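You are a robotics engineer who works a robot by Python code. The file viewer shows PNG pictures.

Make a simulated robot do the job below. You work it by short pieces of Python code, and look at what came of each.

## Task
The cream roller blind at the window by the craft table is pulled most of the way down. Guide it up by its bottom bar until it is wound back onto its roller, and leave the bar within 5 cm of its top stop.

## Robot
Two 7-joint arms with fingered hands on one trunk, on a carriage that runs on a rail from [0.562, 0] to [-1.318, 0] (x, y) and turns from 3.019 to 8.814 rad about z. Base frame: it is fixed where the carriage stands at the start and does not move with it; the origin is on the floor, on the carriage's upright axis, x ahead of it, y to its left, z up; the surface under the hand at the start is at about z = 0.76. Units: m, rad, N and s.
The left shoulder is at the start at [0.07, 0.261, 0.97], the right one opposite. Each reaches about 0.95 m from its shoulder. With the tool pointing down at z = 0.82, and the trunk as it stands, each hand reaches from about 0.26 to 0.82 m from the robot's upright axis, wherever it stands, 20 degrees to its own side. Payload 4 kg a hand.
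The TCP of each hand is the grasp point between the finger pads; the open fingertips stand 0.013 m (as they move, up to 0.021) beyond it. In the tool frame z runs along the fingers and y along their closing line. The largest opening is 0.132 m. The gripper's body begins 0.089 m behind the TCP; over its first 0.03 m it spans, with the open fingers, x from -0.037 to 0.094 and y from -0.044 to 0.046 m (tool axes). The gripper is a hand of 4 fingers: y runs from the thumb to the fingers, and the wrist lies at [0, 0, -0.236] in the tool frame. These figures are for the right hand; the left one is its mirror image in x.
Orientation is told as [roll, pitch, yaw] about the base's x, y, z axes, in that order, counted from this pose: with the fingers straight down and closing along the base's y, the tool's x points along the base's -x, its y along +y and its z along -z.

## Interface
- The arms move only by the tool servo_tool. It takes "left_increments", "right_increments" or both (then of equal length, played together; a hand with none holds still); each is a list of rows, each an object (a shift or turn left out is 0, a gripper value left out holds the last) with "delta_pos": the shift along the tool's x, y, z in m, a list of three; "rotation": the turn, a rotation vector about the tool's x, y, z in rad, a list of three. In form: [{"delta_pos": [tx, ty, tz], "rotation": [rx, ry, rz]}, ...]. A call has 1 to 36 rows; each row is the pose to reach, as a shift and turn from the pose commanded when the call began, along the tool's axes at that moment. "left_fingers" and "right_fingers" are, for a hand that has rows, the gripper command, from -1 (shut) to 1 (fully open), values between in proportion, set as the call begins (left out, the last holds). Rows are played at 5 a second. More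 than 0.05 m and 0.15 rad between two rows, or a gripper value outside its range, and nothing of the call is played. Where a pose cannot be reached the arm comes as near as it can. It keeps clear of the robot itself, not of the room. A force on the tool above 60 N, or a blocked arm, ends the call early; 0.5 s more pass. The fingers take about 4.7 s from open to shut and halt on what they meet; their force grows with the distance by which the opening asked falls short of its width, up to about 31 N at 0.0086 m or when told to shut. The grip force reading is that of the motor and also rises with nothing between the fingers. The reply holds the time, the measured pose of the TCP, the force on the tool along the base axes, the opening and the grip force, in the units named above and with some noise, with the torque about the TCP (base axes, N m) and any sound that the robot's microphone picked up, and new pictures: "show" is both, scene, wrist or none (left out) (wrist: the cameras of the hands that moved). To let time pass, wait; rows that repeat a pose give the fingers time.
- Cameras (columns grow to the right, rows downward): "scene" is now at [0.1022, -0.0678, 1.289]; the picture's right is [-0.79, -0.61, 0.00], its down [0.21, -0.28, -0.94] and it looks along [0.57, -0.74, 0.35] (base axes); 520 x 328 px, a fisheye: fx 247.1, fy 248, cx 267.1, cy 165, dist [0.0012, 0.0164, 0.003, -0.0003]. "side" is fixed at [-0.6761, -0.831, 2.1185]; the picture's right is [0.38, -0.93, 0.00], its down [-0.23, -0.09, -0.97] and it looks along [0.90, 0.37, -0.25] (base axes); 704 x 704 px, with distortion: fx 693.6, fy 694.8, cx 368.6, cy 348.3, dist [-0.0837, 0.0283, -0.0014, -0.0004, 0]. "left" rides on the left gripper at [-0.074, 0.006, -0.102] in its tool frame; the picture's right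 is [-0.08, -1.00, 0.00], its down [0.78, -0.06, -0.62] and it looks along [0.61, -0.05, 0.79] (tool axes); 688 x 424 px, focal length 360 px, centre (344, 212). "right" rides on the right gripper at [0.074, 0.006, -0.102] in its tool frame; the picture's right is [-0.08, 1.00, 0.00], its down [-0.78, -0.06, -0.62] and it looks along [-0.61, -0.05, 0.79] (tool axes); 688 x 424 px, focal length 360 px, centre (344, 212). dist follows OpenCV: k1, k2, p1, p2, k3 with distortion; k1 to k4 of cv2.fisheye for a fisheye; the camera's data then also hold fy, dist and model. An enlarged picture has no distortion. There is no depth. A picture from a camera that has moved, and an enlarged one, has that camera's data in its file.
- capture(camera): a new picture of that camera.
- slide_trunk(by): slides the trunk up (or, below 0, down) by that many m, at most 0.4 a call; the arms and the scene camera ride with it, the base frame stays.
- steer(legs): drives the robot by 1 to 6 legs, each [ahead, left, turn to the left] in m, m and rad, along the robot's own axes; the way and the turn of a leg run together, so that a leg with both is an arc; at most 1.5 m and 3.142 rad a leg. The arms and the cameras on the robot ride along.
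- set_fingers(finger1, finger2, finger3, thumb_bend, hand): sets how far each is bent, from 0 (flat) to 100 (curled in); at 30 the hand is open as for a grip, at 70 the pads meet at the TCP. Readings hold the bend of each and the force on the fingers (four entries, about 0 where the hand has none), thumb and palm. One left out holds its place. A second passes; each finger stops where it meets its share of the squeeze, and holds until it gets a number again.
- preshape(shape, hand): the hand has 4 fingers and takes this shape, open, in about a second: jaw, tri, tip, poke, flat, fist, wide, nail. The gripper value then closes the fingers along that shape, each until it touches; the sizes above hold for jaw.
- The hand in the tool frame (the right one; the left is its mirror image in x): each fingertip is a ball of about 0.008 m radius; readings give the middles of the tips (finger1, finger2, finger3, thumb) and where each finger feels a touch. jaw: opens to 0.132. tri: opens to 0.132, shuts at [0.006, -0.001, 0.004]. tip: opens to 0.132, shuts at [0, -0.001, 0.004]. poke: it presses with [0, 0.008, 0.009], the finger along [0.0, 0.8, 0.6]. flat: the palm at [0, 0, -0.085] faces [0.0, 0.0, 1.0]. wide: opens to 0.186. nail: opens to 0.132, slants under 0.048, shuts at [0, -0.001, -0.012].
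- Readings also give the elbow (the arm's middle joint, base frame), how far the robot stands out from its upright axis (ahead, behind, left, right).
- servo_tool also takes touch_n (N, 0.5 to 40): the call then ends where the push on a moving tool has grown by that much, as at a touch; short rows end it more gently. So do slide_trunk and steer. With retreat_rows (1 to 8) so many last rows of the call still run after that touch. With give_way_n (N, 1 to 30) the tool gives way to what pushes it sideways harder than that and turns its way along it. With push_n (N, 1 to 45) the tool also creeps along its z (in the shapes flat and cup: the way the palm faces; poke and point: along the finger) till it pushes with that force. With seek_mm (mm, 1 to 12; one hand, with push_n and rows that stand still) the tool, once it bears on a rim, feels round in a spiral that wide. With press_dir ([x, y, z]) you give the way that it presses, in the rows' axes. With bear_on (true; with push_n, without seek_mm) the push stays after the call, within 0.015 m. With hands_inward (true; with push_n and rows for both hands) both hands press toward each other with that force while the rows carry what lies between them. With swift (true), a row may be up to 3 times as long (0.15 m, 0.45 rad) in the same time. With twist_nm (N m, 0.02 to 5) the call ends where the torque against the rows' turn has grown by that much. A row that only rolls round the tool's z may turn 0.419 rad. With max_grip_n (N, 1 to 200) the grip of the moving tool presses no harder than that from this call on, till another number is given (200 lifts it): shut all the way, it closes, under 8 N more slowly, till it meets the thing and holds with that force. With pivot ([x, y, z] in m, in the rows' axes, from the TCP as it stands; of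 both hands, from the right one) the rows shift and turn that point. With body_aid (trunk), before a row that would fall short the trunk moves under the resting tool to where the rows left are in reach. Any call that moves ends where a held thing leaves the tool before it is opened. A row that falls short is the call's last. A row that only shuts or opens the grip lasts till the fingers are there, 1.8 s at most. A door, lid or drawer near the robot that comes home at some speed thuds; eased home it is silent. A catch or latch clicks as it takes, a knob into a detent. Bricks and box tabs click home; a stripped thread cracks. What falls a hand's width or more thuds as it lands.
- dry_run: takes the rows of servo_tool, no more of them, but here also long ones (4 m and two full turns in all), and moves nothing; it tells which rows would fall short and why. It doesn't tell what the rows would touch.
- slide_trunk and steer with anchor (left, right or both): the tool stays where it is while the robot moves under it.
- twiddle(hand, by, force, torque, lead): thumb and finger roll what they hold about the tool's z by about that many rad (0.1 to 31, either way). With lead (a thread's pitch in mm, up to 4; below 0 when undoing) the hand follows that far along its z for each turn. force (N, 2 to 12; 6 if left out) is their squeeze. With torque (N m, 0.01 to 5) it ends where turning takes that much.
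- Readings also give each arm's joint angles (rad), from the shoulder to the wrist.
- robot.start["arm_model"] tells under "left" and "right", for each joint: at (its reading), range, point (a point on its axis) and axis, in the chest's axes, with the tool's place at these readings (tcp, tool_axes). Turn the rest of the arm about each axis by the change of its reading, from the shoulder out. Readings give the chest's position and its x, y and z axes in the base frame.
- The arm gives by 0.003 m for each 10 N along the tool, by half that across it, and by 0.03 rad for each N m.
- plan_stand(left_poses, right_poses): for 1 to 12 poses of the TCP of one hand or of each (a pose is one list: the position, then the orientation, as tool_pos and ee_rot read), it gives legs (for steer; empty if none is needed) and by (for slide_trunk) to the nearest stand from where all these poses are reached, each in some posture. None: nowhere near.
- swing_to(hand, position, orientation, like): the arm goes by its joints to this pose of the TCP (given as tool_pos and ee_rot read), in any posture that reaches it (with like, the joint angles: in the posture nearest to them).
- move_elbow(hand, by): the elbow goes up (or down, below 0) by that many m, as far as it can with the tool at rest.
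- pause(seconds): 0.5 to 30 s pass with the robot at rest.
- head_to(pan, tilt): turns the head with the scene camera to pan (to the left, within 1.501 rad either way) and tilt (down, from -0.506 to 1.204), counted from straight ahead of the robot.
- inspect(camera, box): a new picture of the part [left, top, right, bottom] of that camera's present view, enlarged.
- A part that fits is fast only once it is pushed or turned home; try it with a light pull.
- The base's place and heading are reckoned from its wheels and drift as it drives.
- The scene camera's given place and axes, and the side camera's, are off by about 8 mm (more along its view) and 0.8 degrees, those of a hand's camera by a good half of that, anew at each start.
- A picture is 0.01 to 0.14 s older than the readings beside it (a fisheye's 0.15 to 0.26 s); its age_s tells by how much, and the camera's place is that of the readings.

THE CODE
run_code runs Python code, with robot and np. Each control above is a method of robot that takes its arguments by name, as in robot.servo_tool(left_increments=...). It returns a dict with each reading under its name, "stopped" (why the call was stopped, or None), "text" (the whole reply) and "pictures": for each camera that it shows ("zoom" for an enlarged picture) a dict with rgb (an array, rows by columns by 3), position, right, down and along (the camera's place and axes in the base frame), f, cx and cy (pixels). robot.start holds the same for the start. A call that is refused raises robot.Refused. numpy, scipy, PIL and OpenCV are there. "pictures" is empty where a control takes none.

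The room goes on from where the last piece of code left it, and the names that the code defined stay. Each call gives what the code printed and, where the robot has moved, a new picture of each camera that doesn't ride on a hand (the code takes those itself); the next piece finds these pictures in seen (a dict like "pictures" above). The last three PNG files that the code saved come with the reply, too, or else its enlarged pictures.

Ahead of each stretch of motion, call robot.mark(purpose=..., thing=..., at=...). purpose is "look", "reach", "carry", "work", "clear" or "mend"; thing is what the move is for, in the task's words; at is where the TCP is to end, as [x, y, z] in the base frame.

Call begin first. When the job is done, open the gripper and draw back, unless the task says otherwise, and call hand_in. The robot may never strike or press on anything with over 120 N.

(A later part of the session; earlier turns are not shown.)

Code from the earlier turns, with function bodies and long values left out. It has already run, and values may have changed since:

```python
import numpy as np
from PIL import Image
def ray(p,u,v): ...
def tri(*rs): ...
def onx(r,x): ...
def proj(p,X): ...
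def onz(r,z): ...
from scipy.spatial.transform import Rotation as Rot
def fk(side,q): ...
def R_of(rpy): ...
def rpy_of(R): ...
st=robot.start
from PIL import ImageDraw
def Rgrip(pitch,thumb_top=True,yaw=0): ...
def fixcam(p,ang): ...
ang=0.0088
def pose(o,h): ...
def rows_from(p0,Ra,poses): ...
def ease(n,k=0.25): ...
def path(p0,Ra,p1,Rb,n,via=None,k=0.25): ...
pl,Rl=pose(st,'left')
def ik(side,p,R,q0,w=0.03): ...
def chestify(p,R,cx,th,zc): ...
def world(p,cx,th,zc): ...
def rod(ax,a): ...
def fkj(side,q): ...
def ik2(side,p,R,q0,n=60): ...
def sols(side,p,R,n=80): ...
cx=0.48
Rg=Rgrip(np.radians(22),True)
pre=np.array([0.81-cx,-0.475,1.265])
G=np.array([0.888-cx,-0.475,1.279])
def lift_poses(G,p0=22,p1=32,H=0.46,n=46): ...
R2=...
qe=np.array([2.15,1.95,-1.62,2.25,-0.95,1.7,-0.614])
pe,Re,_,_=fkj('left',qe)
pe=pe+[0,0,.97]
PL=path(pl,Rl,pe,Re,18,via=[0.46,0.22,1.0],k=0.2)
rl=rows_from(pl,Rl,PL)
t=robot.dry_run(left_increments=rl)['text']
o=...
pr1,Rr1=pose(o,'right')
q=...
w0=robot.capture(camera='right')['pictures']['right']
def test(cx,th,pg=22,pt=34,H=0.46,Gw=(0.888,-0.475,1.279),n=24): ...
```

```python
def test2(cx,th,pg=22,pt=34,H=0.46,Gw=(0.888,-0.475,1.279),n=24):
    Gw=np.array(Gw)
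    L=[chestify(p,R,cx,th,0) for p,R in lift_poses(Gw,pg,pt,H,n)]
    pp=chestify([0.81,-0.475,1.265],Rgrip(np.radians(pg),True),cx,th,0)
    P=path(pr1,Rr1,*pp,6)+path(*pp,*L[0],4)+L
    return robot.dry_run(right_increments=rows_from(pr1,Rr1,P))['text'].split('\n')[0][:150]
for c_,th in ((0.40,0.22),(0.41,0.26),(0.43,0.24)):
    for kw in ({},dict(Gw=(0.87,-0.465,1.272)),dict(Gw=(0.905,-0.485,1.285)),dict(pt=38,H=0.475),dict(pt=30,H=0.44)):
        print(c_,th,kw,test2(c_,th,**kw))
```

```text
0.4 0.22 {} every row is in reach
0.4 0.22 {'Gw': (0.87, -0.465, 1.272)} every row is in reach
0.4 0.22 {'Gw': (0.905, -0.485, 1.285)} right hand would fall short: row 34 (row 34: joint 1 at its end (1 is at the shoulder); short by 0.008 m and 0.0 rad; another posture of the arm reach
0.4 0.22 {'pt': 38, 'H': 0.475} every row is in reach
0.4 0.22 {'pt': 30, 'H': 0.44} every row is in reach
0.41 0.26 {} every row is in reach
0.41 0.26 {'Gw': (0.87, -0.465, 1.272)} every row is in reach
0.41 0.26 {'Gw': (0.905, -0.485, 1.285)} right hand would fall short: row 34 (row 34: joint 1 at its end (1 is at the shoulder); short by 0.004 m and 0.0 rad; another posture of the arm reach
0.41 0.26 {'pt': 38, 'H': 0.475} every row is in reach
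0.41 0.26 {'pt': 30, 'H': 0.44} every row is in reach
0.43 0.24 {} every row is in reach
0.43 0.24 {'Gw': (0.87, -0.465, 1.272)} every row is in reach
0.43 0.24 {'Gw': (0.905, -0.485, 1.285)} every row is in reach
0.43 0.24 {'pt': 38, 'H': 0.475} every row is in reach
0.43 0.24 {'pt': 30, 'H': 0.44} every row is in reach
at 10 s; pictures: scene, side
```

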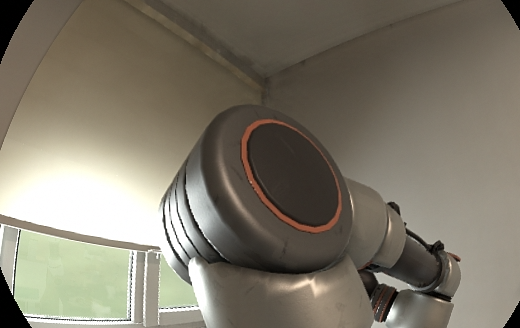

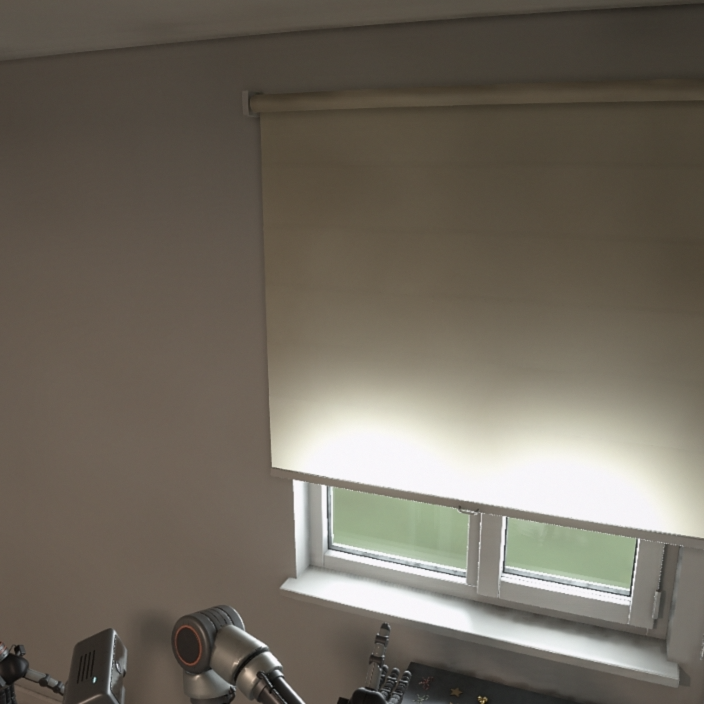

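```python
cx,th=0.425,0.25
def brief(o):
    for k in ('stopped','time_s','right_tool_pos','right_ee_rot','right_force','right_torque','right_finger_gap','right_grip_force','right_finger forces','right_fingertips','right_joint angles','right_elbow','trunk travel left (down, up)','robot x, y, heading','chest position'):
        print(k,o.get(k))
    for k in o:
        if k not in st and k not in('pictures',):print('**',k,o[k])
pp=chestify([0.81,-0.475,1.262],Rg,cx,th,0)
robot.mark(purpose='reach',thing='bottom bar of the roller blind',at=[0.888,-0.475,1.279])
o=robot.servo_tool(right_increments=rows_from(pr1,Rr1,path(pr1,Rr1,*pp,9)),right_fingers=-0.42)
brief(o)
w1=robot.capture(camera='right')['pictures']['right']
if not o['stopped']:
    V=np.array([[np.sin(th),-(1-np.cos(th))],[1-np.cos(th),np.sin(th)]])/th
    al=np.linalg.solve(V,[cx,0])
    o=robot.steer(legs=[[float(al[0]),float(al[1]),th]]);brief(o);print(o['chest axes'])
    oc=robot.capture(camera='right');w2=oc['pictures']['right'];Image.fromarray(w2['rgb']).save('w2.png')
    print(proj(w2,[0.888,-0.475,1.279]))
```

```text
stopped None
time_s 12.0
right_tool_pos [0.2559, -0.5563, 1.2597]
right_ee_rot [-1.955, 0.002, 1.322]
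right_force [-1.1, -0.7, -0.7]
right_torque [0.0, -0.01, -0.02]
right_finger_gap 0.038
right_grip_force 0.1
right_finger forces [0.0, 0.1, 0.0, 0.0, 0.1, 0.0]
right_fingertips [[0.0228, 0.0236, 0.0046], [0.0009, 0.0243, 0.0052], [-0.0232, 0.0239, 0.0055], [0.0, -0.0281, 0.0027]]
right_joint angles [2.829, -0.138, 1.134, 2.236, -1.058, -1.97, 1.283]
right_elbow [0.1718, -0.2366, 1.3292]
trunk travel left (down, up) [-0.447, 0.493]
robot x, y, heading [0.0009, -0.0022, -0.006]
chest position [0.0002, 0.0002, 0.9694]
** right joints allow a turn about the tool's z of [1.745, -4.189]
stopped None
time_s 14.9
right_tool_pos [0.8191, -0.4757, 1.2596]
right_ee_rot [-1.952, -0.006, 1.575]
right_force [-0.6, 0.3, -0.7]
right_torque [-0.03, -0.06, 0.0]
right_finger_gap 0.0374
right_grip_force 0.2
right_finger forces [0.0, 0.0, 0.0, 0.0, 0.1, 0.0]
right_fingertips [[0.0226, 0.0258, 0.0053], [0.0011, 0.0255, 0.0048], [-0.0233, 0.0267, 0.0045], [-0.0001, -0.0289, 0.0045]]
right_joint angles [2.827, -0.14, 1.134, 2.234, -1.059, -1.965, 1.293]
right_elbow [0.6574, -0.186, 1.3276]
trunk travel left (down, up) [-0.447, 0.493]
robot x, y, heading [0.4305, -0.0012, 0.254]
chest position [0.4325, -0.0004, 0.9691]
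[[0.9679, 0.2512, -0.0003], [-0.2512, 0.9679, 0.0004], [0.0004, -0.0003, 1.0]]
[359.0674 114.7018]
at 15 s; pictures: scene, side, w2.png
```

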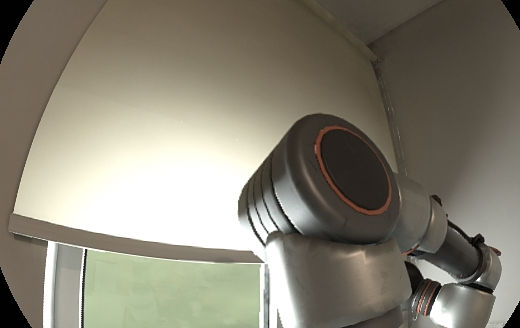

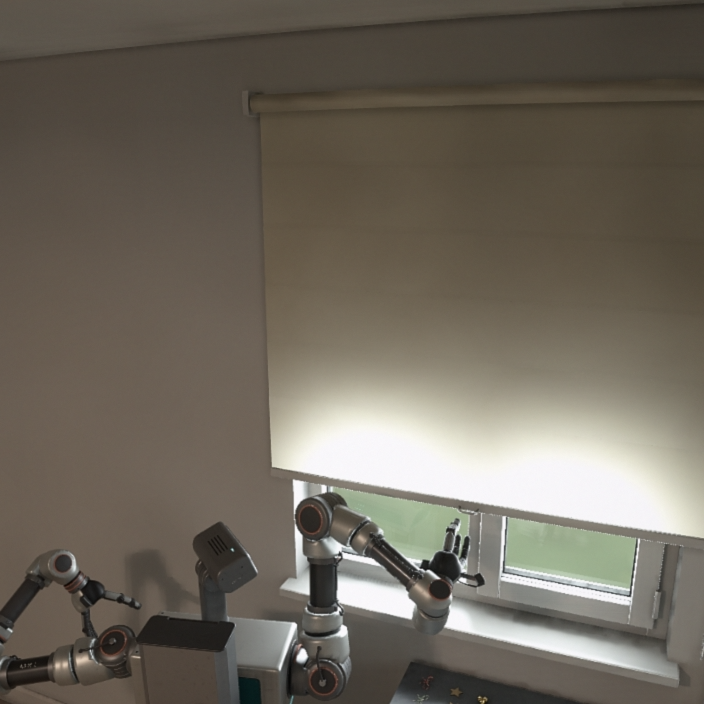

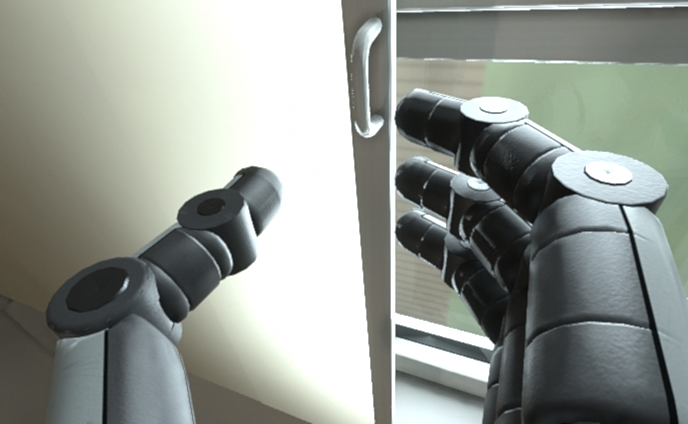

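```python
oa=robot.inspect(camera='right',box=[230,0,480,260]);ha=oa['pictures']['zoom']
ob=robot.inspect(camera='side',box=[415,480,515,580]);sb=ob['pictures']['zoom']
hc=robot.inspect(camera='right',box=[300,0,450,150])['pictures']['zoom']
p2,R2=pose(oa,'right');print(p2,oa['right_fingertips'])
tips=[p2+R2@np.array(t) for t in oa['right_fingertips']]
def draw(p,pts,name,g=1.0):
    im=Image.fromarray(np.clip(255*(p['rgb']/255.)**(1/g),0,255).astype(np.uint8));dr=ImageDraw.Draw(im)
    for P in pts:
        u,v=proj(p,P);r=0.008*p['f']/((np.array(P)-p['position'])@p['along']);dr.ellipse([u-r,v-r,u+r,v+r],outline='red');print(name,round(u,1),round(v,1),round(r,1))
    im.save(name)
draw(ha,tips,'ha.png',1.3);draw(fixcam(sb,ang),tips,'sb.png',1.6);draw(hc,[],'hc.png')
print({k:v for k,v in hc.items() if k!='rgb'})
```

```text
Traceback (most recent call last):
  File "code16", line 4, in <module>
    p2,R2=pose(oa,'right');print(p2,oa['right_fingertips'])
          ~~~~^^^^^^^^^^^^
  File "code6", line 2, in pose
    def pose(o,h): return np.array(o[h+'_tool_pos'],float),R_of(o[h+'_ee_rot'])
                                   ~^^^^^^^^^^^^^^^
KeyError: 'right_tool_pos'
at 15 s; pictures: 106_zoom.png, 107_zoom.png, 108_zoom.png
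```

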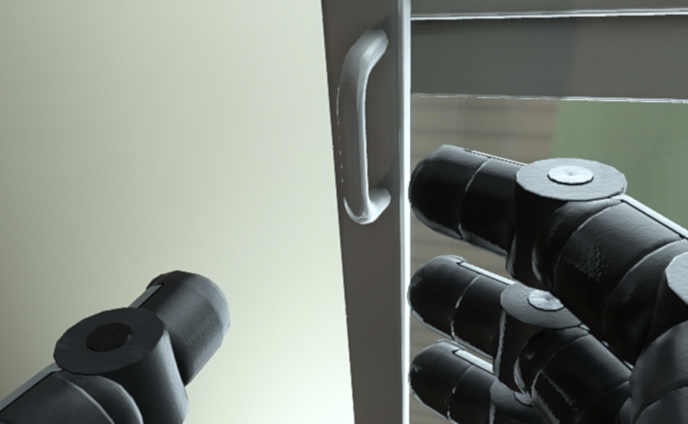

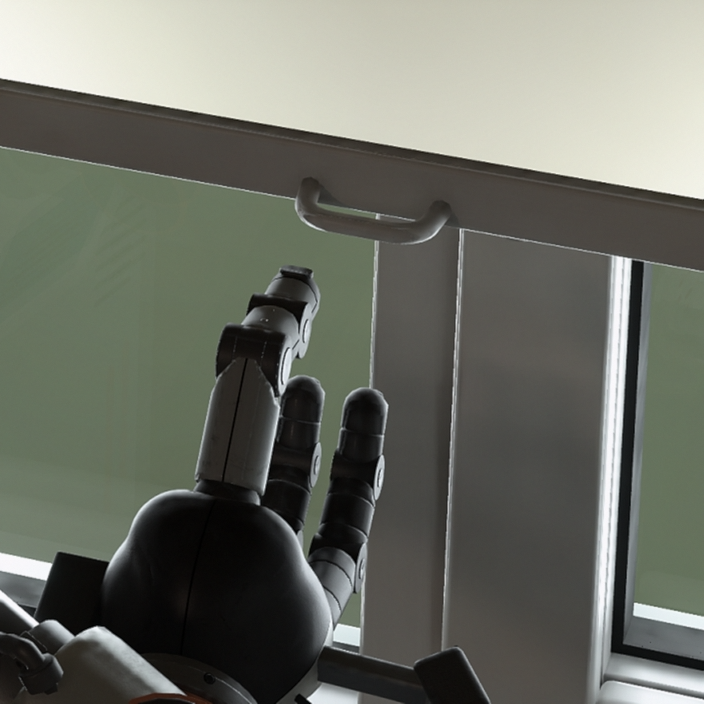

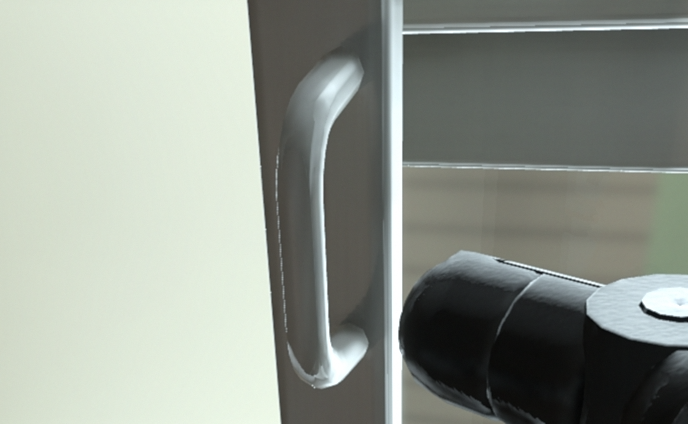

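```python
p2,R2=pose(o,'right')
tips=[p2+R2@np.array(t) for t in o['right_fingertips']]
def draw(p,pts,name,g=1.0):
    im=Image.fromarray(np.clip(255*(p['rgb']/255.)**(1/g),0,255).astype(np.uint8));dr=ImageDraw.Draw(im)
    for P in pts:
        u,v=proj(p,P);r=0.008*p['f']/((np.array(P)-p['position'])@p['along']);dr.ellipse([u-r,v-r,u+r,v+r],outline='red');print(name,round(u,1),round(v,1),round(r,1))
    im.save(name)
draw(ha,tips,'ha.png',1.3);draw(fixcam(sb,ang),tips,'sb.png',1.6)
print({k:v for k,v in hc.items() if k!='rgb'});print({k:v for k,v in ha.items() if k!='rgb'}, R2.T@(ha['position']-p2))
```

```text
ha.png 448.9 203.5 40.8
ha.png 442.8 296.8 36.7
ha.png 443.5 381.1 32.9
ha.png 197.3 318.1 35.9
sb.png 374.2 419.8 22.4
sb.png 314.9 408.5 22.3
sb.png 248.6 398.1 22.2
sb.png 303.1 307.2 22.7
{'position': array([ 0.7262, -0.5492,  1.216 ]), 'right': array([ 0.3688,  0.0844, -0.9257]), 'down': array([-0.5983,  0.7837, -0.167 ]), 'along': array([0.7114, 0.6154, 0.3394]), 'f': 1018.7, 'cx': 256.4, 'cy': 599.3, 'age_s': 0.13}
{'position': array([ 0.7262, -0.5492,  1.216 ]), 'right': array([ 0.3688,  0.0844, -0.9257]), 'down': array([-0.5983,  0.7837, -0.167 ]), 'along': array([0.7114, 0.6154, 0.3394]), 'f': 587.7, 'cx': 326.1, 'cy': 345.7, 'age_s': 0.13} [ 0.0734  0.0054 -0.1026]
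at 15 s; pictures: ha.png, sb.png
```

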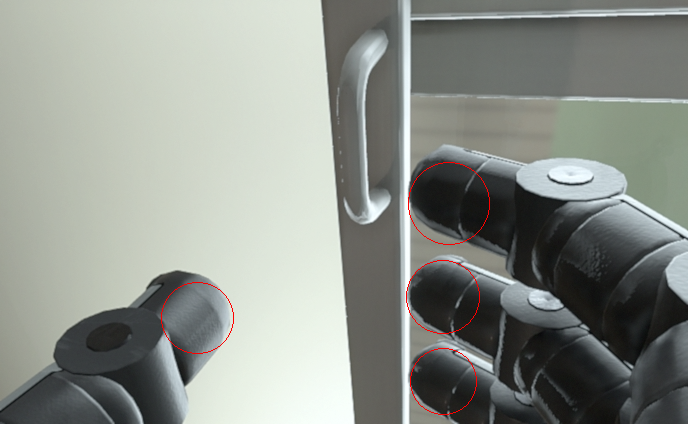

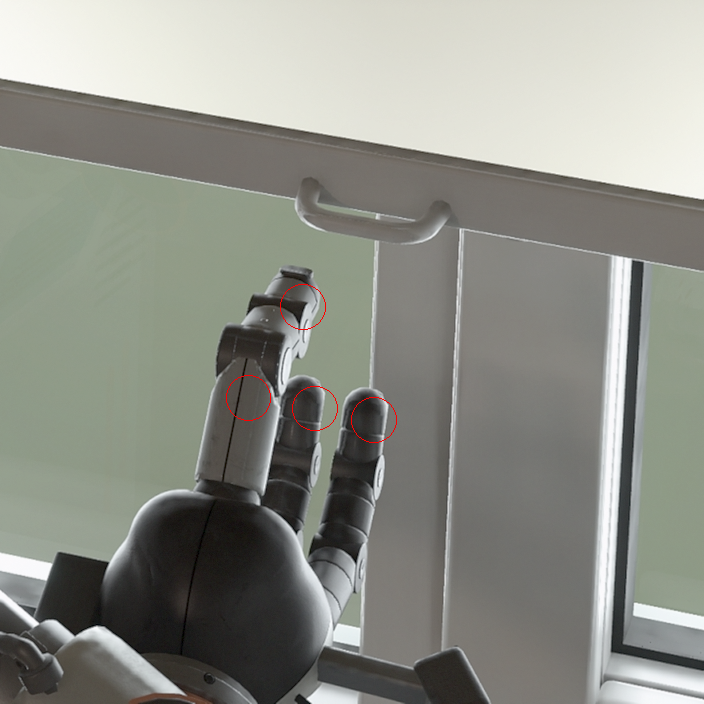

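```python
def shift(p,du,dv):
    p=dict(p);p['cx']+=du;p['cy']+=dv;return p
hcc=shift(hc,2,-12);sbc=shift(fixcam(sb,ang),-10,-10)
A_,ea=tri(ray(hcc,345,72),ray(sbc,441,210));B_,eb=tri(ray(hcc,350,341),ray(sbc,311,187))
print('feet',A_,ea,B_,eb)
def hitplane(r,r1,r2):
    n=np.cross(r1[1],r2[1]);o_,d=r;return o_+d*((r1[0]-o_)@n)/(d@n)
for uv in ((299,160),(303,240),(308,330)):
    print('wire',hitplane(ray(hcc,*uv),ray(sbc,330,222),ray(sbc,400,234)))
print('bar top edge',hitplane(ray(hcc,262,200),ray(sbc,200,122),ray(sbc,560,184)))
print('bar bottom edge',hitplane(ray(hcc,385,200),ray(sbc,200,181),ray(sbc,560,246)))
print('bar bottom back',onz(ray(hcc,402,200),hitplane(ray(hcc,385,200),ray(sbc,200,181),ray(sbc,560,246))[2]))
w2c=shift(w2,0.6,-4.3)
for uv in ((341,0),(375,423)):print('bar top line',hitplane(ray(w2c,*uv),ray(sbc,200,122),ray(sbc,560,184)))
```

```text
feet [ 0.9142 -0.5072  1.2782] [0.001343606209834908, 0.0013436062098348357] [ 0.9135 -0.4573  1.2784] [0.0005197131508506465, 0.0005197131508506887]
wire [ 0.8898 -0.5006  1.2784]
wire [ 0.8895 -0.4875  1.2784]
wire [ 0.8893 -0.4711  1.2783]
bar top edge [ 0.9149 -0.4854  1.2962]
bar bottom edge [ 0.9156 -0.4861  1.2714]
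bar bottom back [ 0.9276 -0.4823  1.2714]
bar top line [ 0.9156 -0.5199  1.296 ]
bar top line [ 0.9131 -0.0198  1.2944]
at 15 s; pictures: none, as the robot has not moved
```

```python
W=np.array([0.8895,-0.482,1.2784])
Gt=W+Rg@np.array([0,0.0015,0.002]);print(Gt)
Papp=path(p2,R2,Gt,Rg,8,k=0.35)
t=robot.dry_run(right_increments=rows_from(p2,R2,Papp+lift_poses(Gt,22,34,0.46,24)))['text'];print(t)
if t.startswith('every row'):
    robot.mark(purpose='reach',thing='handle on the bottom bar of the roller blind',at=[float(v) for v in Gt])
    o=robot.servo_tool(right_increments=rows_from(p2,R2,Papp));brief(o)
    h3=robot.inspect(camera='right',box=[200,60,500,300])['pictures']['zoom']
    s3=robot.inspect(camera='side',box=[415,460,515,560])['pictures']['zoom']
    p3,R3=pose(o,'right');print('wire in tool',R3.T@(W-p3))
    k=h3['f']/587.7
    print([proj(shift(h3,k,-7*k),P_) for P_ in (A_,B_,W)])
```

```text
[ 0.8919 -0.482   1.2778]
every row is in reach
right fingertips at the last pose, as now bent (base frame): [[0.91, -0.503, 1.72], [0.91, -0.48, 1.72], [0.911, -0.457, 1.719], [0.879, -0.48, 1.765]]
stopped None
time_s 16.8
right_tool_pos [0.8915, -0.4802, 1.2786]
right_ee_rot [-1.955, 0.002, 1.569]
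right_force [-0.4, 0.0, 1.0]
right_torque [-0.03, 0.01, 0.02]
right_finger_gap 0.0374
right_grip_force 0.1
right_finger forces [0.0, 0.1, 0.1, 0.0, 0.0, 0.0]
right_fingertips [[0.0226, 0.0258, 0.0053], [0.0011, 0.0255, 0.0048], [-0.0233, 0.0267, 0.0045], [-0.0001, -0.0289, 0.0045]]
right_joint angles [2.731, -0.159, 1.269, 2.155, -0.878, -1.833, 1.356]
right_elbow [0.6921, -0.1729, 1.3132]
trunk travel left (down, up) [-0.447, 0.493]
robot x, y, heading [0.4308, -0.0012, 0.256]
chest position [0.4325, -0.0001, 0.9691]
** right joints allow a turn about the tool's z of [1.745, -4.538]
wire in tool [ 0.0018 -0.0006 -0.0019]
[array([374.2809,  63.1707]), array([379.979 , 263.1223]), array([335.5469, 237.0847])]
at 17 s; pictures: scene, side, 111_zoom.png, 112_zoom.png
```

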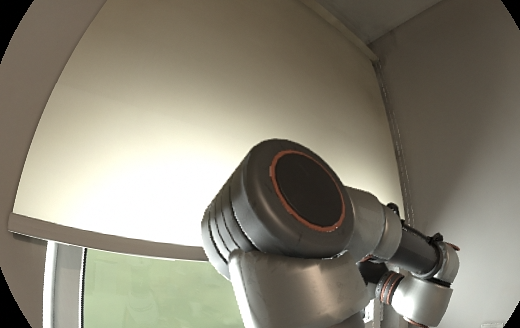

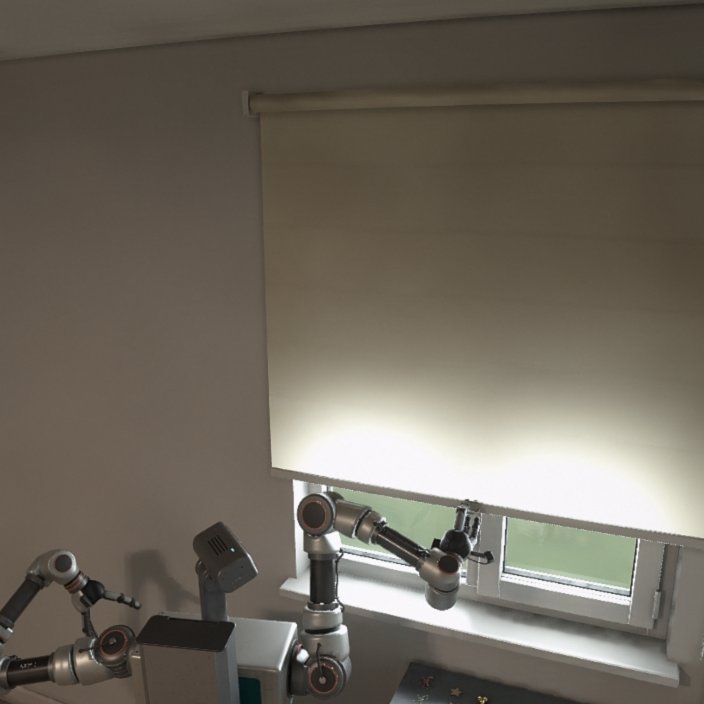

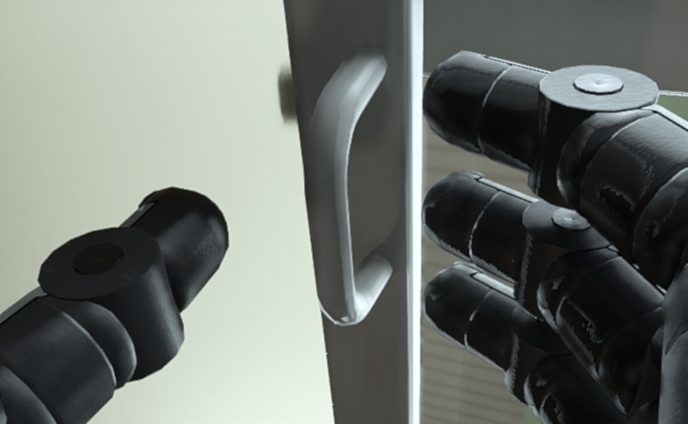

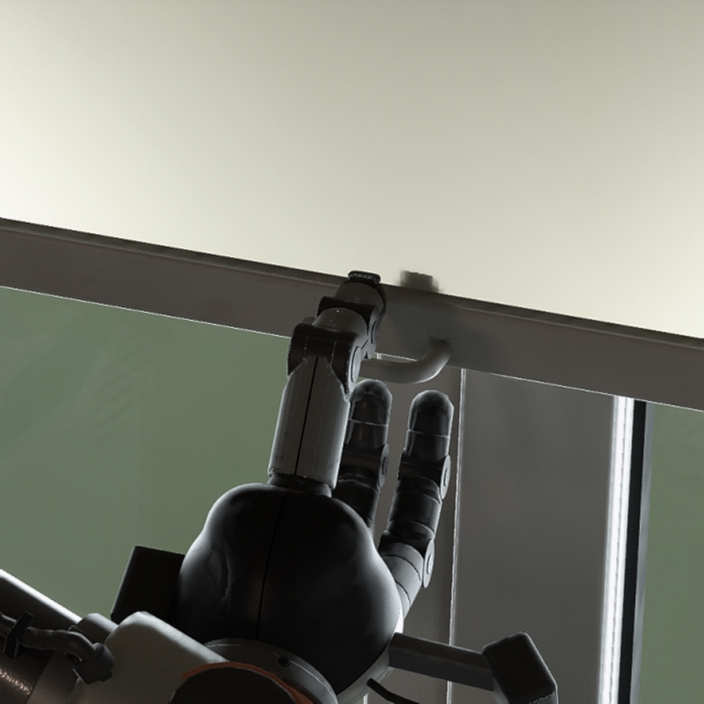

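```python
o=robot.servo_tool(right_increments=[{'delta_pos':[0,0,0]}],right_fingers=-1,max_grip_n=20);brief(o);print(o['text'][-300:])
h4=robot.inspect(camera='right',box=[200,60,500,300])['pictures']['zoom']
s4=robot.inspect(camera='side',box=[415,460,515,560])['pictures']['zoom']
```

```text
stopped None
time_s 19.0
right_tool_pos [0.8934, -0.4804, 1.2792]
right_ee_rot [-1.954, 0.002, 1.569]
right_force [2.0, -1.2, 1.0]
right_torque [0.02, 0.15, 0.0]
right_finger_gap 0.0064
right_grip_force 19.9
right_finger forces [6.1, 5.6, 6.5, 0.0, 17.3, 0.1]
right_fingertips [[0.0227, 0.0123, 0.0053], [0.0005, 0.0079, 0.0049], [-0.0231, 0.0114, 0.0045], [-0.0001, -0.0102, 0.0026]]
right_joint angles [2.73, -0.161, 1.269, 2.155, -0.878, -1.827, 1.36]
right_elbow [0.6925, -0.1715, 1.3145]
trunk travel left (down, up) [-0.447, 0.493]
robot x, y, heading [0.4308, -0.0012, 0.256]
chest position [0.4327, -0.0002, 0.9691]
** left_mean force [-0.06, 0.02, -0.17]
** right_mean force [0.52, -0.21, 0.1]
** right_touch [[0.0231, 0.007, 0.0064], [0.0004, 0.0033, 0.0011], [-0.0226, 0.0065, 0.0065], [0.0002, -0.0043, -0.0001]]
** right joints allow a turn about the tool's z of [1.745, -4.538]
38]
trunk travel left (down, up): [-0.447, 0.493]
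robot x, y, heading: [0.4308, -0.0012, 0.256]
stands out: [0.36, 1.927, 0.681, 0.65]
chest position: [0.4327, -0.0002, 0.9691]
chest axes: [[0.9679, 0.2513, -0.0002], [-0.2513, 0.9679, 0.0002], [0.0002, -0.0001, 1.0]]
head pan, tilt: [-0.915, -0.354]
at 19 s; pictures: scene, side, 115_zoom.png, 116_zoom.png
```

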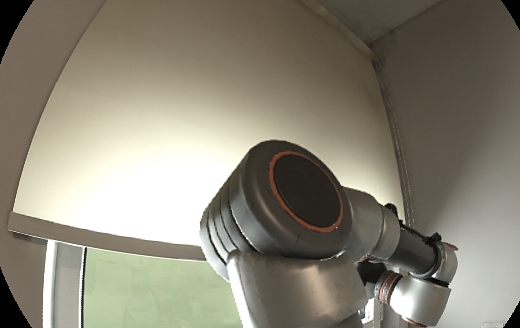

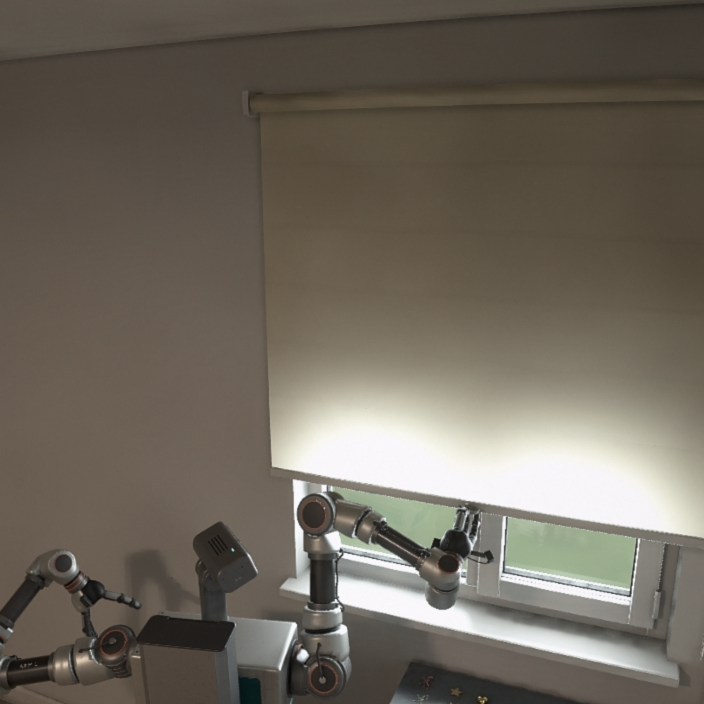

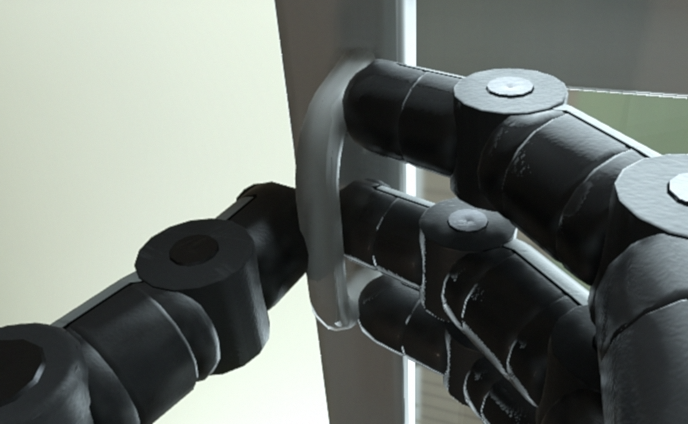

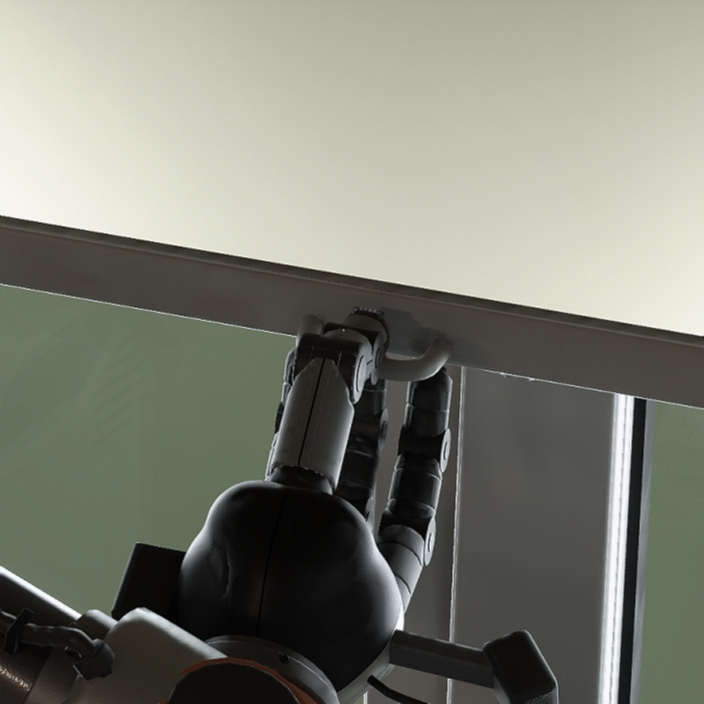

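```python
robot.mark(purpose='work',thing='bottom bar of the roller blind',at=[0.892,-0.481,2.22])
o=robot.slide_trunk(by=0.092,touch_n=15);brief(o)
h5=robot.inspect(camera='right',box=[200,60,500,300])['pictures']['zoom']
```

```text
stopped None
time_s 25.5
right_tool_pos [0.893, -0.4806, 1.3699]
right_ee_rot [-1.95, 0.002, 1.571]
right_force [0.8, -1.5, -0.9]
right_torque [0.01, 0.13, -0.01]
right_finger_gap 0.0059
right_grip_force 19.8
right_finger forces [6.4, 5.2, 7.2, 0.1, 16.6, 0.0]
right_fingertips [[0.0227, 0.0123, 0.0053], [0.0005, 0.0079, 0.0049], [-0.0231, 0.0114, 0.0045], [-0.0001, -0.0102, 0.0026]]
right_joint angles [2.735, -0.164, 1.269, 2.149, -0.887, -1.82, 1.363]
right_elbow [0.6914, -0.1699, 1.4027]
trunk travel left (down, up) [-0.539, 0.401]
robot x, y, heading [0.4308, -0.0012, 0.256]
chest position [0.4309, 0.0008, 1.0596]
** right_touch [[0.0232, 0.0068, 0.0064], [0.0003, 0.0028, 0.001], [-0.0221, 0.0067, 0.0076], [-0.0002, -0.0037, -0.0001]]
at 25 s; pictures: scene, side, 119_zoom.png
```

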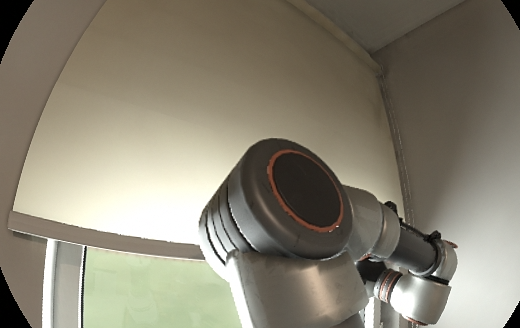

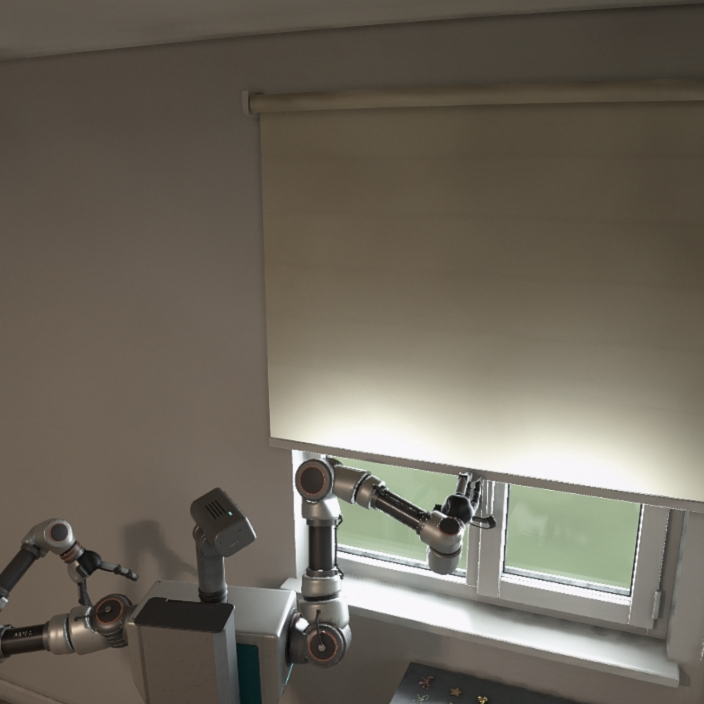

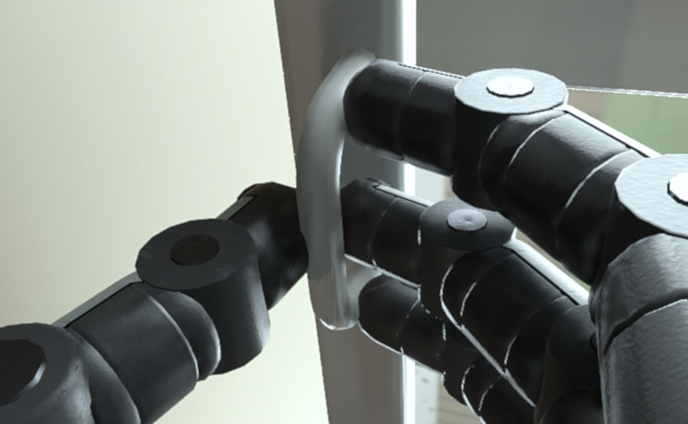

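```python
o=robot.slide_trunk(by=0.4);brief(o)
h6=robot.inspect(camera='right',box=[200,60,500,300])['pictures']['zoom']
w6=robot.capture(camera='right')['pictures']['right']
Image.fromarray(h6['rgb']).save('h6.png');Image.fromarray(w6['rgb']).save('w6.png')
s6=robot.inspect(camera='side',box=[425,50,535,160])['pictures']['zoom'];draw(s6,[],'s6.png',1.6)
```

```text
stopped None
time_s 30.6
right_tool_pos [0.8919, -0.4796, 1.7687]
right_ee_rot [-1.95, 0.002, 1.571]
right_force [1.0, -1.1, -3.2]
right_torque [-0.02, 0.09, 0.01]
right_finger_gap 0.0058
right_grip_force 19.6
right_finger forces [6.3, 5.4, 7.2, 0.0, 16.2, 0.1]
right_fingertips [[0.0227, 0.0123, 0.0053], [0.0001, 0.0074, 0.0052], [-0.0226, 0.0118, 0.0042], [-0.0001, -0.0102, 0.0026]]
right_joint angles [2.733, -0.161, 1.271, 2.154, -0.887, -1.826, 1.354]
right_elbow [0.6928, -0.1734, 1.8087]
trunk travel left (down, up) [-0.939, 0.001]
robot x, y, heading [0.4308, -0.0012, 0.256]
chest position [0.4323, -0.0009, 1.4614]
** right_touch [[0.0228, 0.0075, 0.0074], [-0.0006, 0.0024, 0.0003], [-0.0228, 0.0072, 0.007], [-0.0004, -0.0048, -0.0002]]
at 31 s; pictures: scene, side, h6.png, w6.png, s6.png
```

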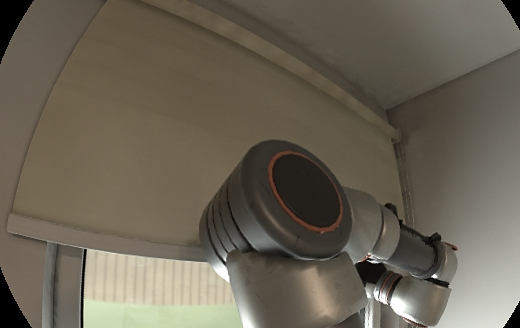

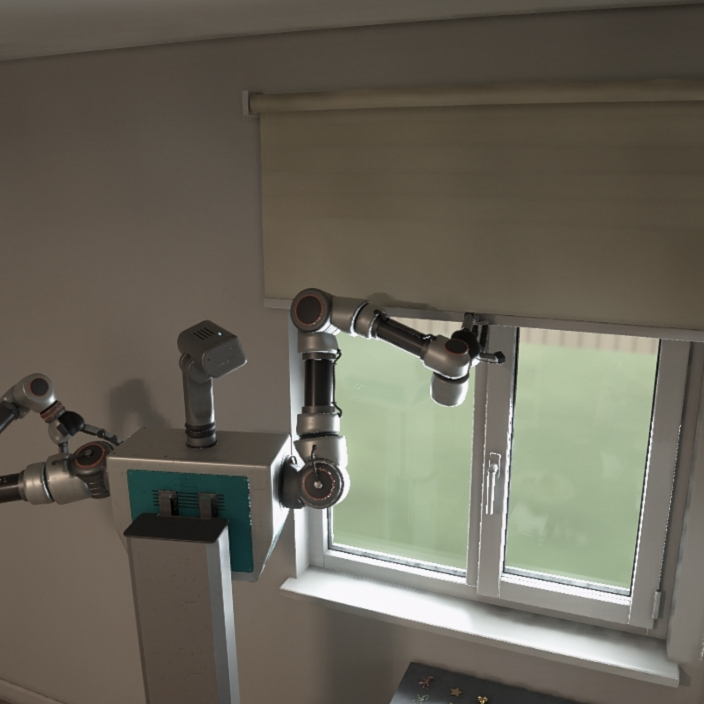

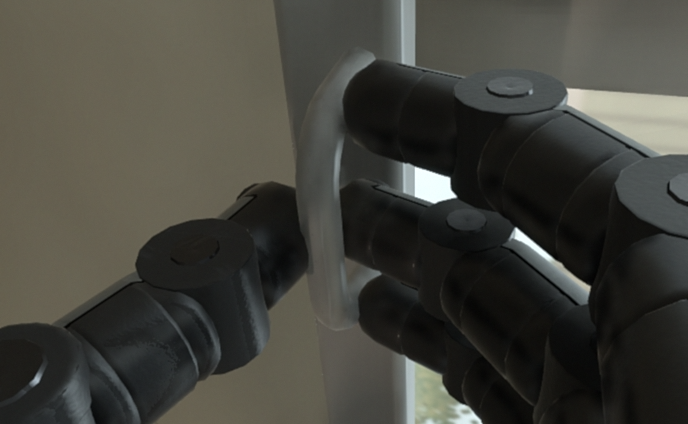

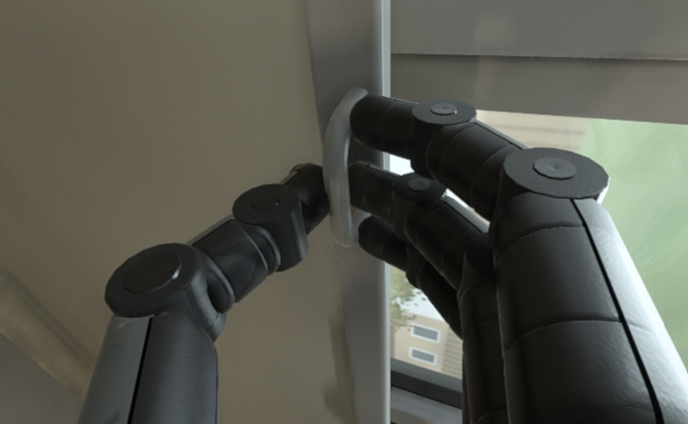

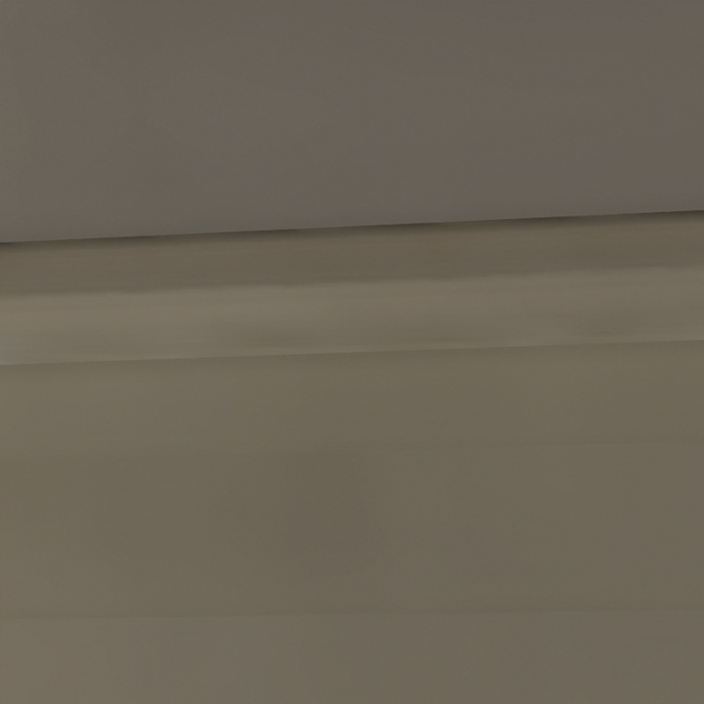

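```python
s6c=shift(fixcam(s6,ang),-9,-9)
print('roller',onx(ray(s6c,300,229),0.9),onx(ray(s6c,300,354),0.9))
p6,R6=pose(o,'right')
def pit(z,pt=35,zt=2.235): return np.radians(21.9+(pt-21.9)*(z-p6[2])/(zt-p6[2]))
def lp(z,**k): return (np.array([p6[0],p6[1],z]),Rot.from_rotvec([0,-(pit(z,**k)-pit(p6[2],**k)),0]).as_matrix()@R6)
for pt in (30,33,36,39):
    P=[lp(p6[2]+s*(2.17-p6[2]),pt=pt) for s in ease(22)]+[lp(z,pt=pt) for z in np.arange(2.18,2.261,0.01)]
    print(pt,robot.dry_run(right_increments=rows_from(p6,R6,P))['text'].split('\n')[0])
```

```text
roller [ 0.9    -0.4523  2.2997] [ 0.9   -0.454  2.258]
30 right hand would fall short: row 28, 29, 30, 31 (row 28: joint 1 at its end (1 is at the shoulder); short by 0.004 m and 0.0 rad; no clear posture reaches the last pose from here; with body_aid the robot looks for a place from which the rows are in reach)
33 right hand would fall short: row 29, 30, 31 (row 29: joint 1 at its end (1 is at the shoulder); short by 0.004 m and 0.0 rad; no clear posture reaches the last pose from here; with body_aid the robot looks for a place from which the rows are in reach)
36 right hand would fall short: row 30 (row 30: joint 1 at its end (1 is at the shoulder); short by 0.004 m and 0.0 rad; another posture of the arm reaches the last pose; with body_aid the robot looks for a place from which the rows are in reach)
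39 right hand would fall short: row 31 (row 31: joint 1 at its end (1 is at the shoulder); short by 0.004 m and 0.0 rad; another posture of the arm reaches the last pose; with body_aid the robot looks for a place from which the rows are in reach)
at 31 s; pictures: scene, side
```

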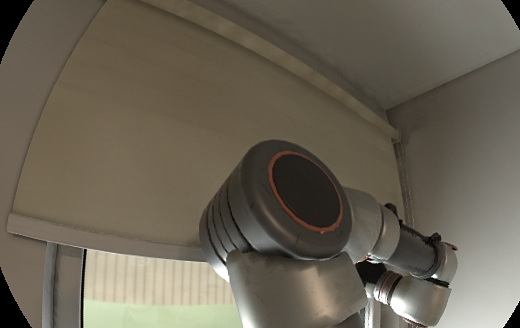

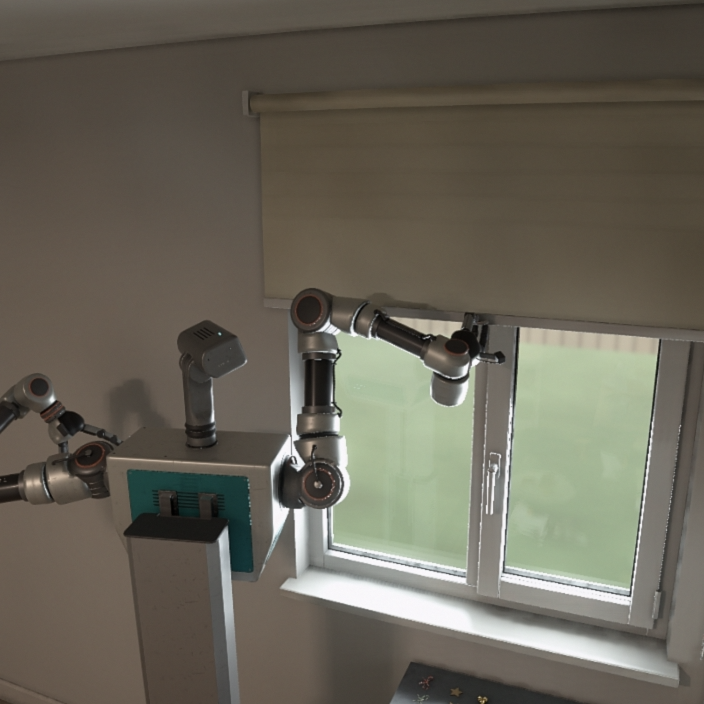

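```python
P=[lp(p6[2]+s*(2.14-p6[2]),pt=33) for s in ease(22)]
o=robot.servo_tool(right_increments=rows_from(p6,R6,P));brief(o)
w7=robot.capture(camera='right')['pictures']['right'];draw(w7,[],'w7.png',1.4)
s7=robot.inspect(camera='side',box=[405,60,555,210])['pictures']['zoom'];draw(s7,[],'s7.png',1.6)
```

```text
stopped stopped in row 19 (right hand): the force on the tool passed its limit at 64 N (the readings are from after the stop); the commanded pose is now the measured one
time_s 34.9
right_tool_pos [0.8875, -0.4843, 2.0619]
right_ee_rot [-2.036, -0.01, 1.574]
right_force [0.1, -5.0, -4.0]
right_torque [-0.06, 0.14, -0.01]
right_finger_gap 0.0084
right_grip_force 19.4
right_finger forces [9.1, 14.2, 9.9, 0.0, 22.3, 0.0]
right_fingertips [[0.023, 0.0228, 0.0063], [0.0001, 0.0132, 0.0078], [-0.0224, 0.0238, 0.0074], [-0.0003, 0.0002, -0.0016]]
right_joint angles [2.698, -0.112, 0.935, 1.347, -0.721, -1.501, 2.168]
right_elbow [0.6998, -0.1845, 1.8045]
trunk travel left (down, up) [-0.937, 0.003]
robot x, y, heading [0.4309, -0.0012, 0.256]
chest position [0.4334, -0.0038, 1.4604]
** right_touch [[0.0212, 0.0186, 0.0089], [-0.0001, 0.0133, 0.0013], [-0.0248, 0.0184, 0.0087], [0.0002, 0.0057, -0.0009]]
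** right joints allow a turn about the tool's z of [0.873, -6.283]
** stops so far 1, the hardest at 64 N
** stopped in row 19 (right hand) the force on the tool passed its limit at 64 N (the readings are from after the stop); the commanded pose is now the measured one
at 35 s; hardest force stop 64 N; pictures: scene, side, w7.png, s7.png
```

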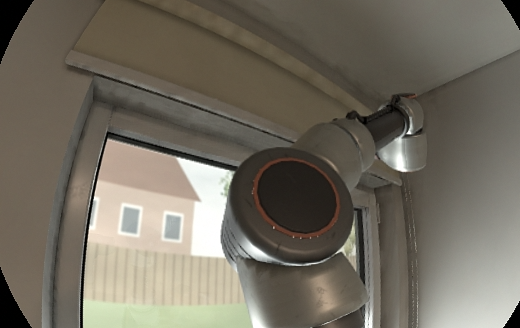

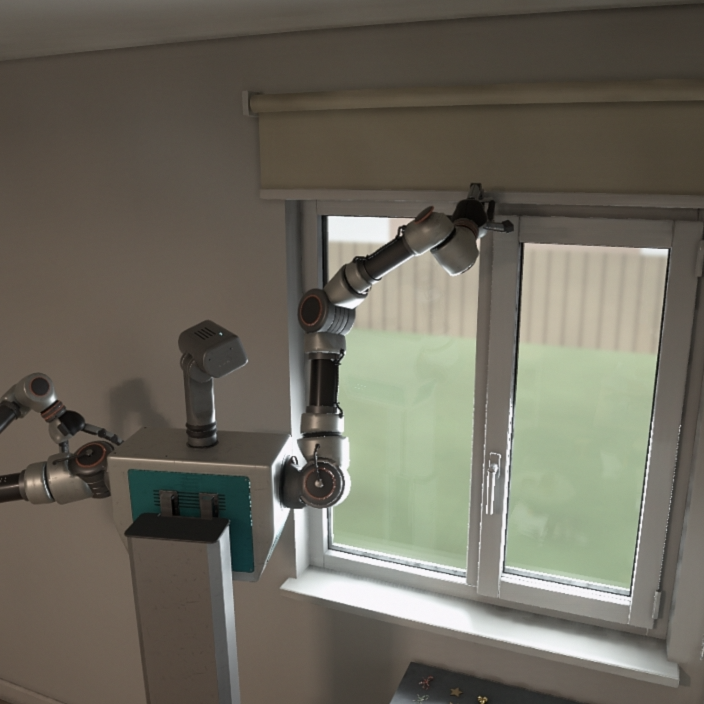

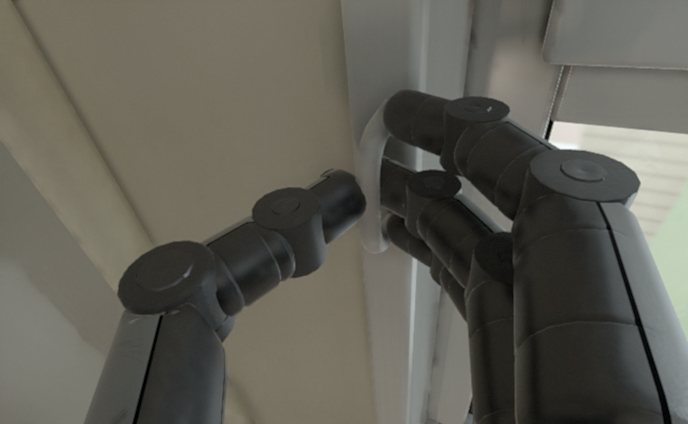

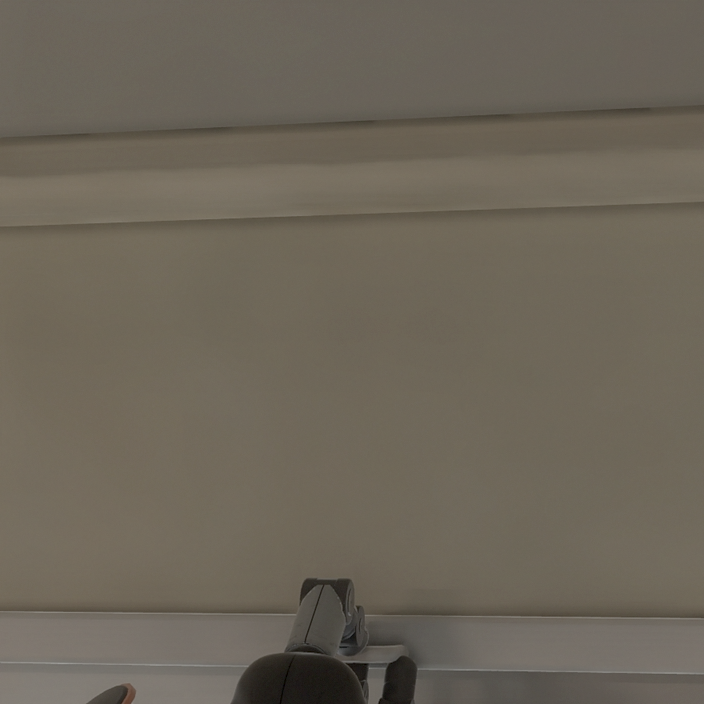

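```python
print(o['text'])
e1=robot.inspect(camera='scene',box=[50,20,150,120])['pictures']['zoom'];draw(e1,[],'e1.png',1.5)
e2=robot.inspect(camera='right',box=[300,0,620,280])['pictures']['zoom'];draw(e2,[],'e2.png',1.4)
e3=robot.inspect(camera='side',box=[225,80,375,230])['pictures']['zoom'];draw(e3,[],'e3.png',1.6)
```

```text
time_s: 34.9
left_tool_pos: [0.5916, 0.4296, 1.3949]
left_ee_rot: [-0.572, 0.097, 0.687]
left_force: [0.2, 0.4, 0.1]
left_torque: [0.03, 0.02, -0.03]
left_finger_gap: 0.1319
left_grip_force: 0.2
left_shape: jaw
left_bend: [30.0, 30.0, 30.0, 30.0]
left_finger forces: [0.1, 0.0, 0.0, 0.0, 0.0, 0.0]
left_fingertips: [[-0.0226, 0.0739, 0.0058], [0.0003, 0.0735, 0.0043], [0.0228, 0.0741, 0.0048], [-0.0006, -0.0757, 0.0043]]
left_joint angles: [2.096, 1.953, -1.581, 2.248, -0.944, 1.686, -0.627]
left_elbow: [0.2542, 0.5918, 1.4078]
right_tool_pos: [0.8875, -0.4843, 2.0619]
right_ee_rot: [-2.036, -0.01, 1.574]
right_force: [0.1, -5.0, -4.0]
right_torque: [-0.06, 0.14, -0.01]
right_finger_gap: 0.0084
right_grip_force: 19.4
right_shape: jaw
right_bend: [61.0, 65.0, 60.0, 74.0]
right_finger forces: [9.1, 14.2, 9.9, 0.0, 22.3, 0.0]
right_fingertips: [[0.023, 0.0228, 0.0063], [0.0001, 0.0132, 0.0078], [-0.0224, 0.0238, 0.0074], [-0.0003, 0.0002, -0.0016]]
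right_touch: [[0.0212, 0.0186, 0.0089], [-0.0001, 0.0133, 0.0013], [-0.0248, 0.0184, 0.0087], [0.0002, 0.0057, -0.0009]]
right_joint angles: [2.698, -0.112, 0.935, 1.347, -0.721, -1.501, 2.168]
right_elbow: [0.6998, -0.1845, 1.8045]
right joints allow a turn about the tool's z of: [0.873, -6.283]
trunk travel left (down, up): [-0.937, 0.003]
robot x, y, heading: [0.4309, -0.0012, 0.256]
stands out: [0.36, 1.928, 0.679, 0.654]
chest position: [0.4334, -0.0038, 1.4604]
chest axes: [[0.9679, 0.2512, -0.0003], [-0.2512, 0.9679, 0.0016], [0.0007, -0.0015, 1.0]]
head pan, tilt: [-0.915, -0.354]
stops so far: 1, the hardest at 64 N
stopped in row 19 (right hand): the force on the tool passed its limit at 64 N (the readings are from after the stop); the commanded pose is now the measured one
at 35 s; pictures: e1.png, e2.png, e3.png
```

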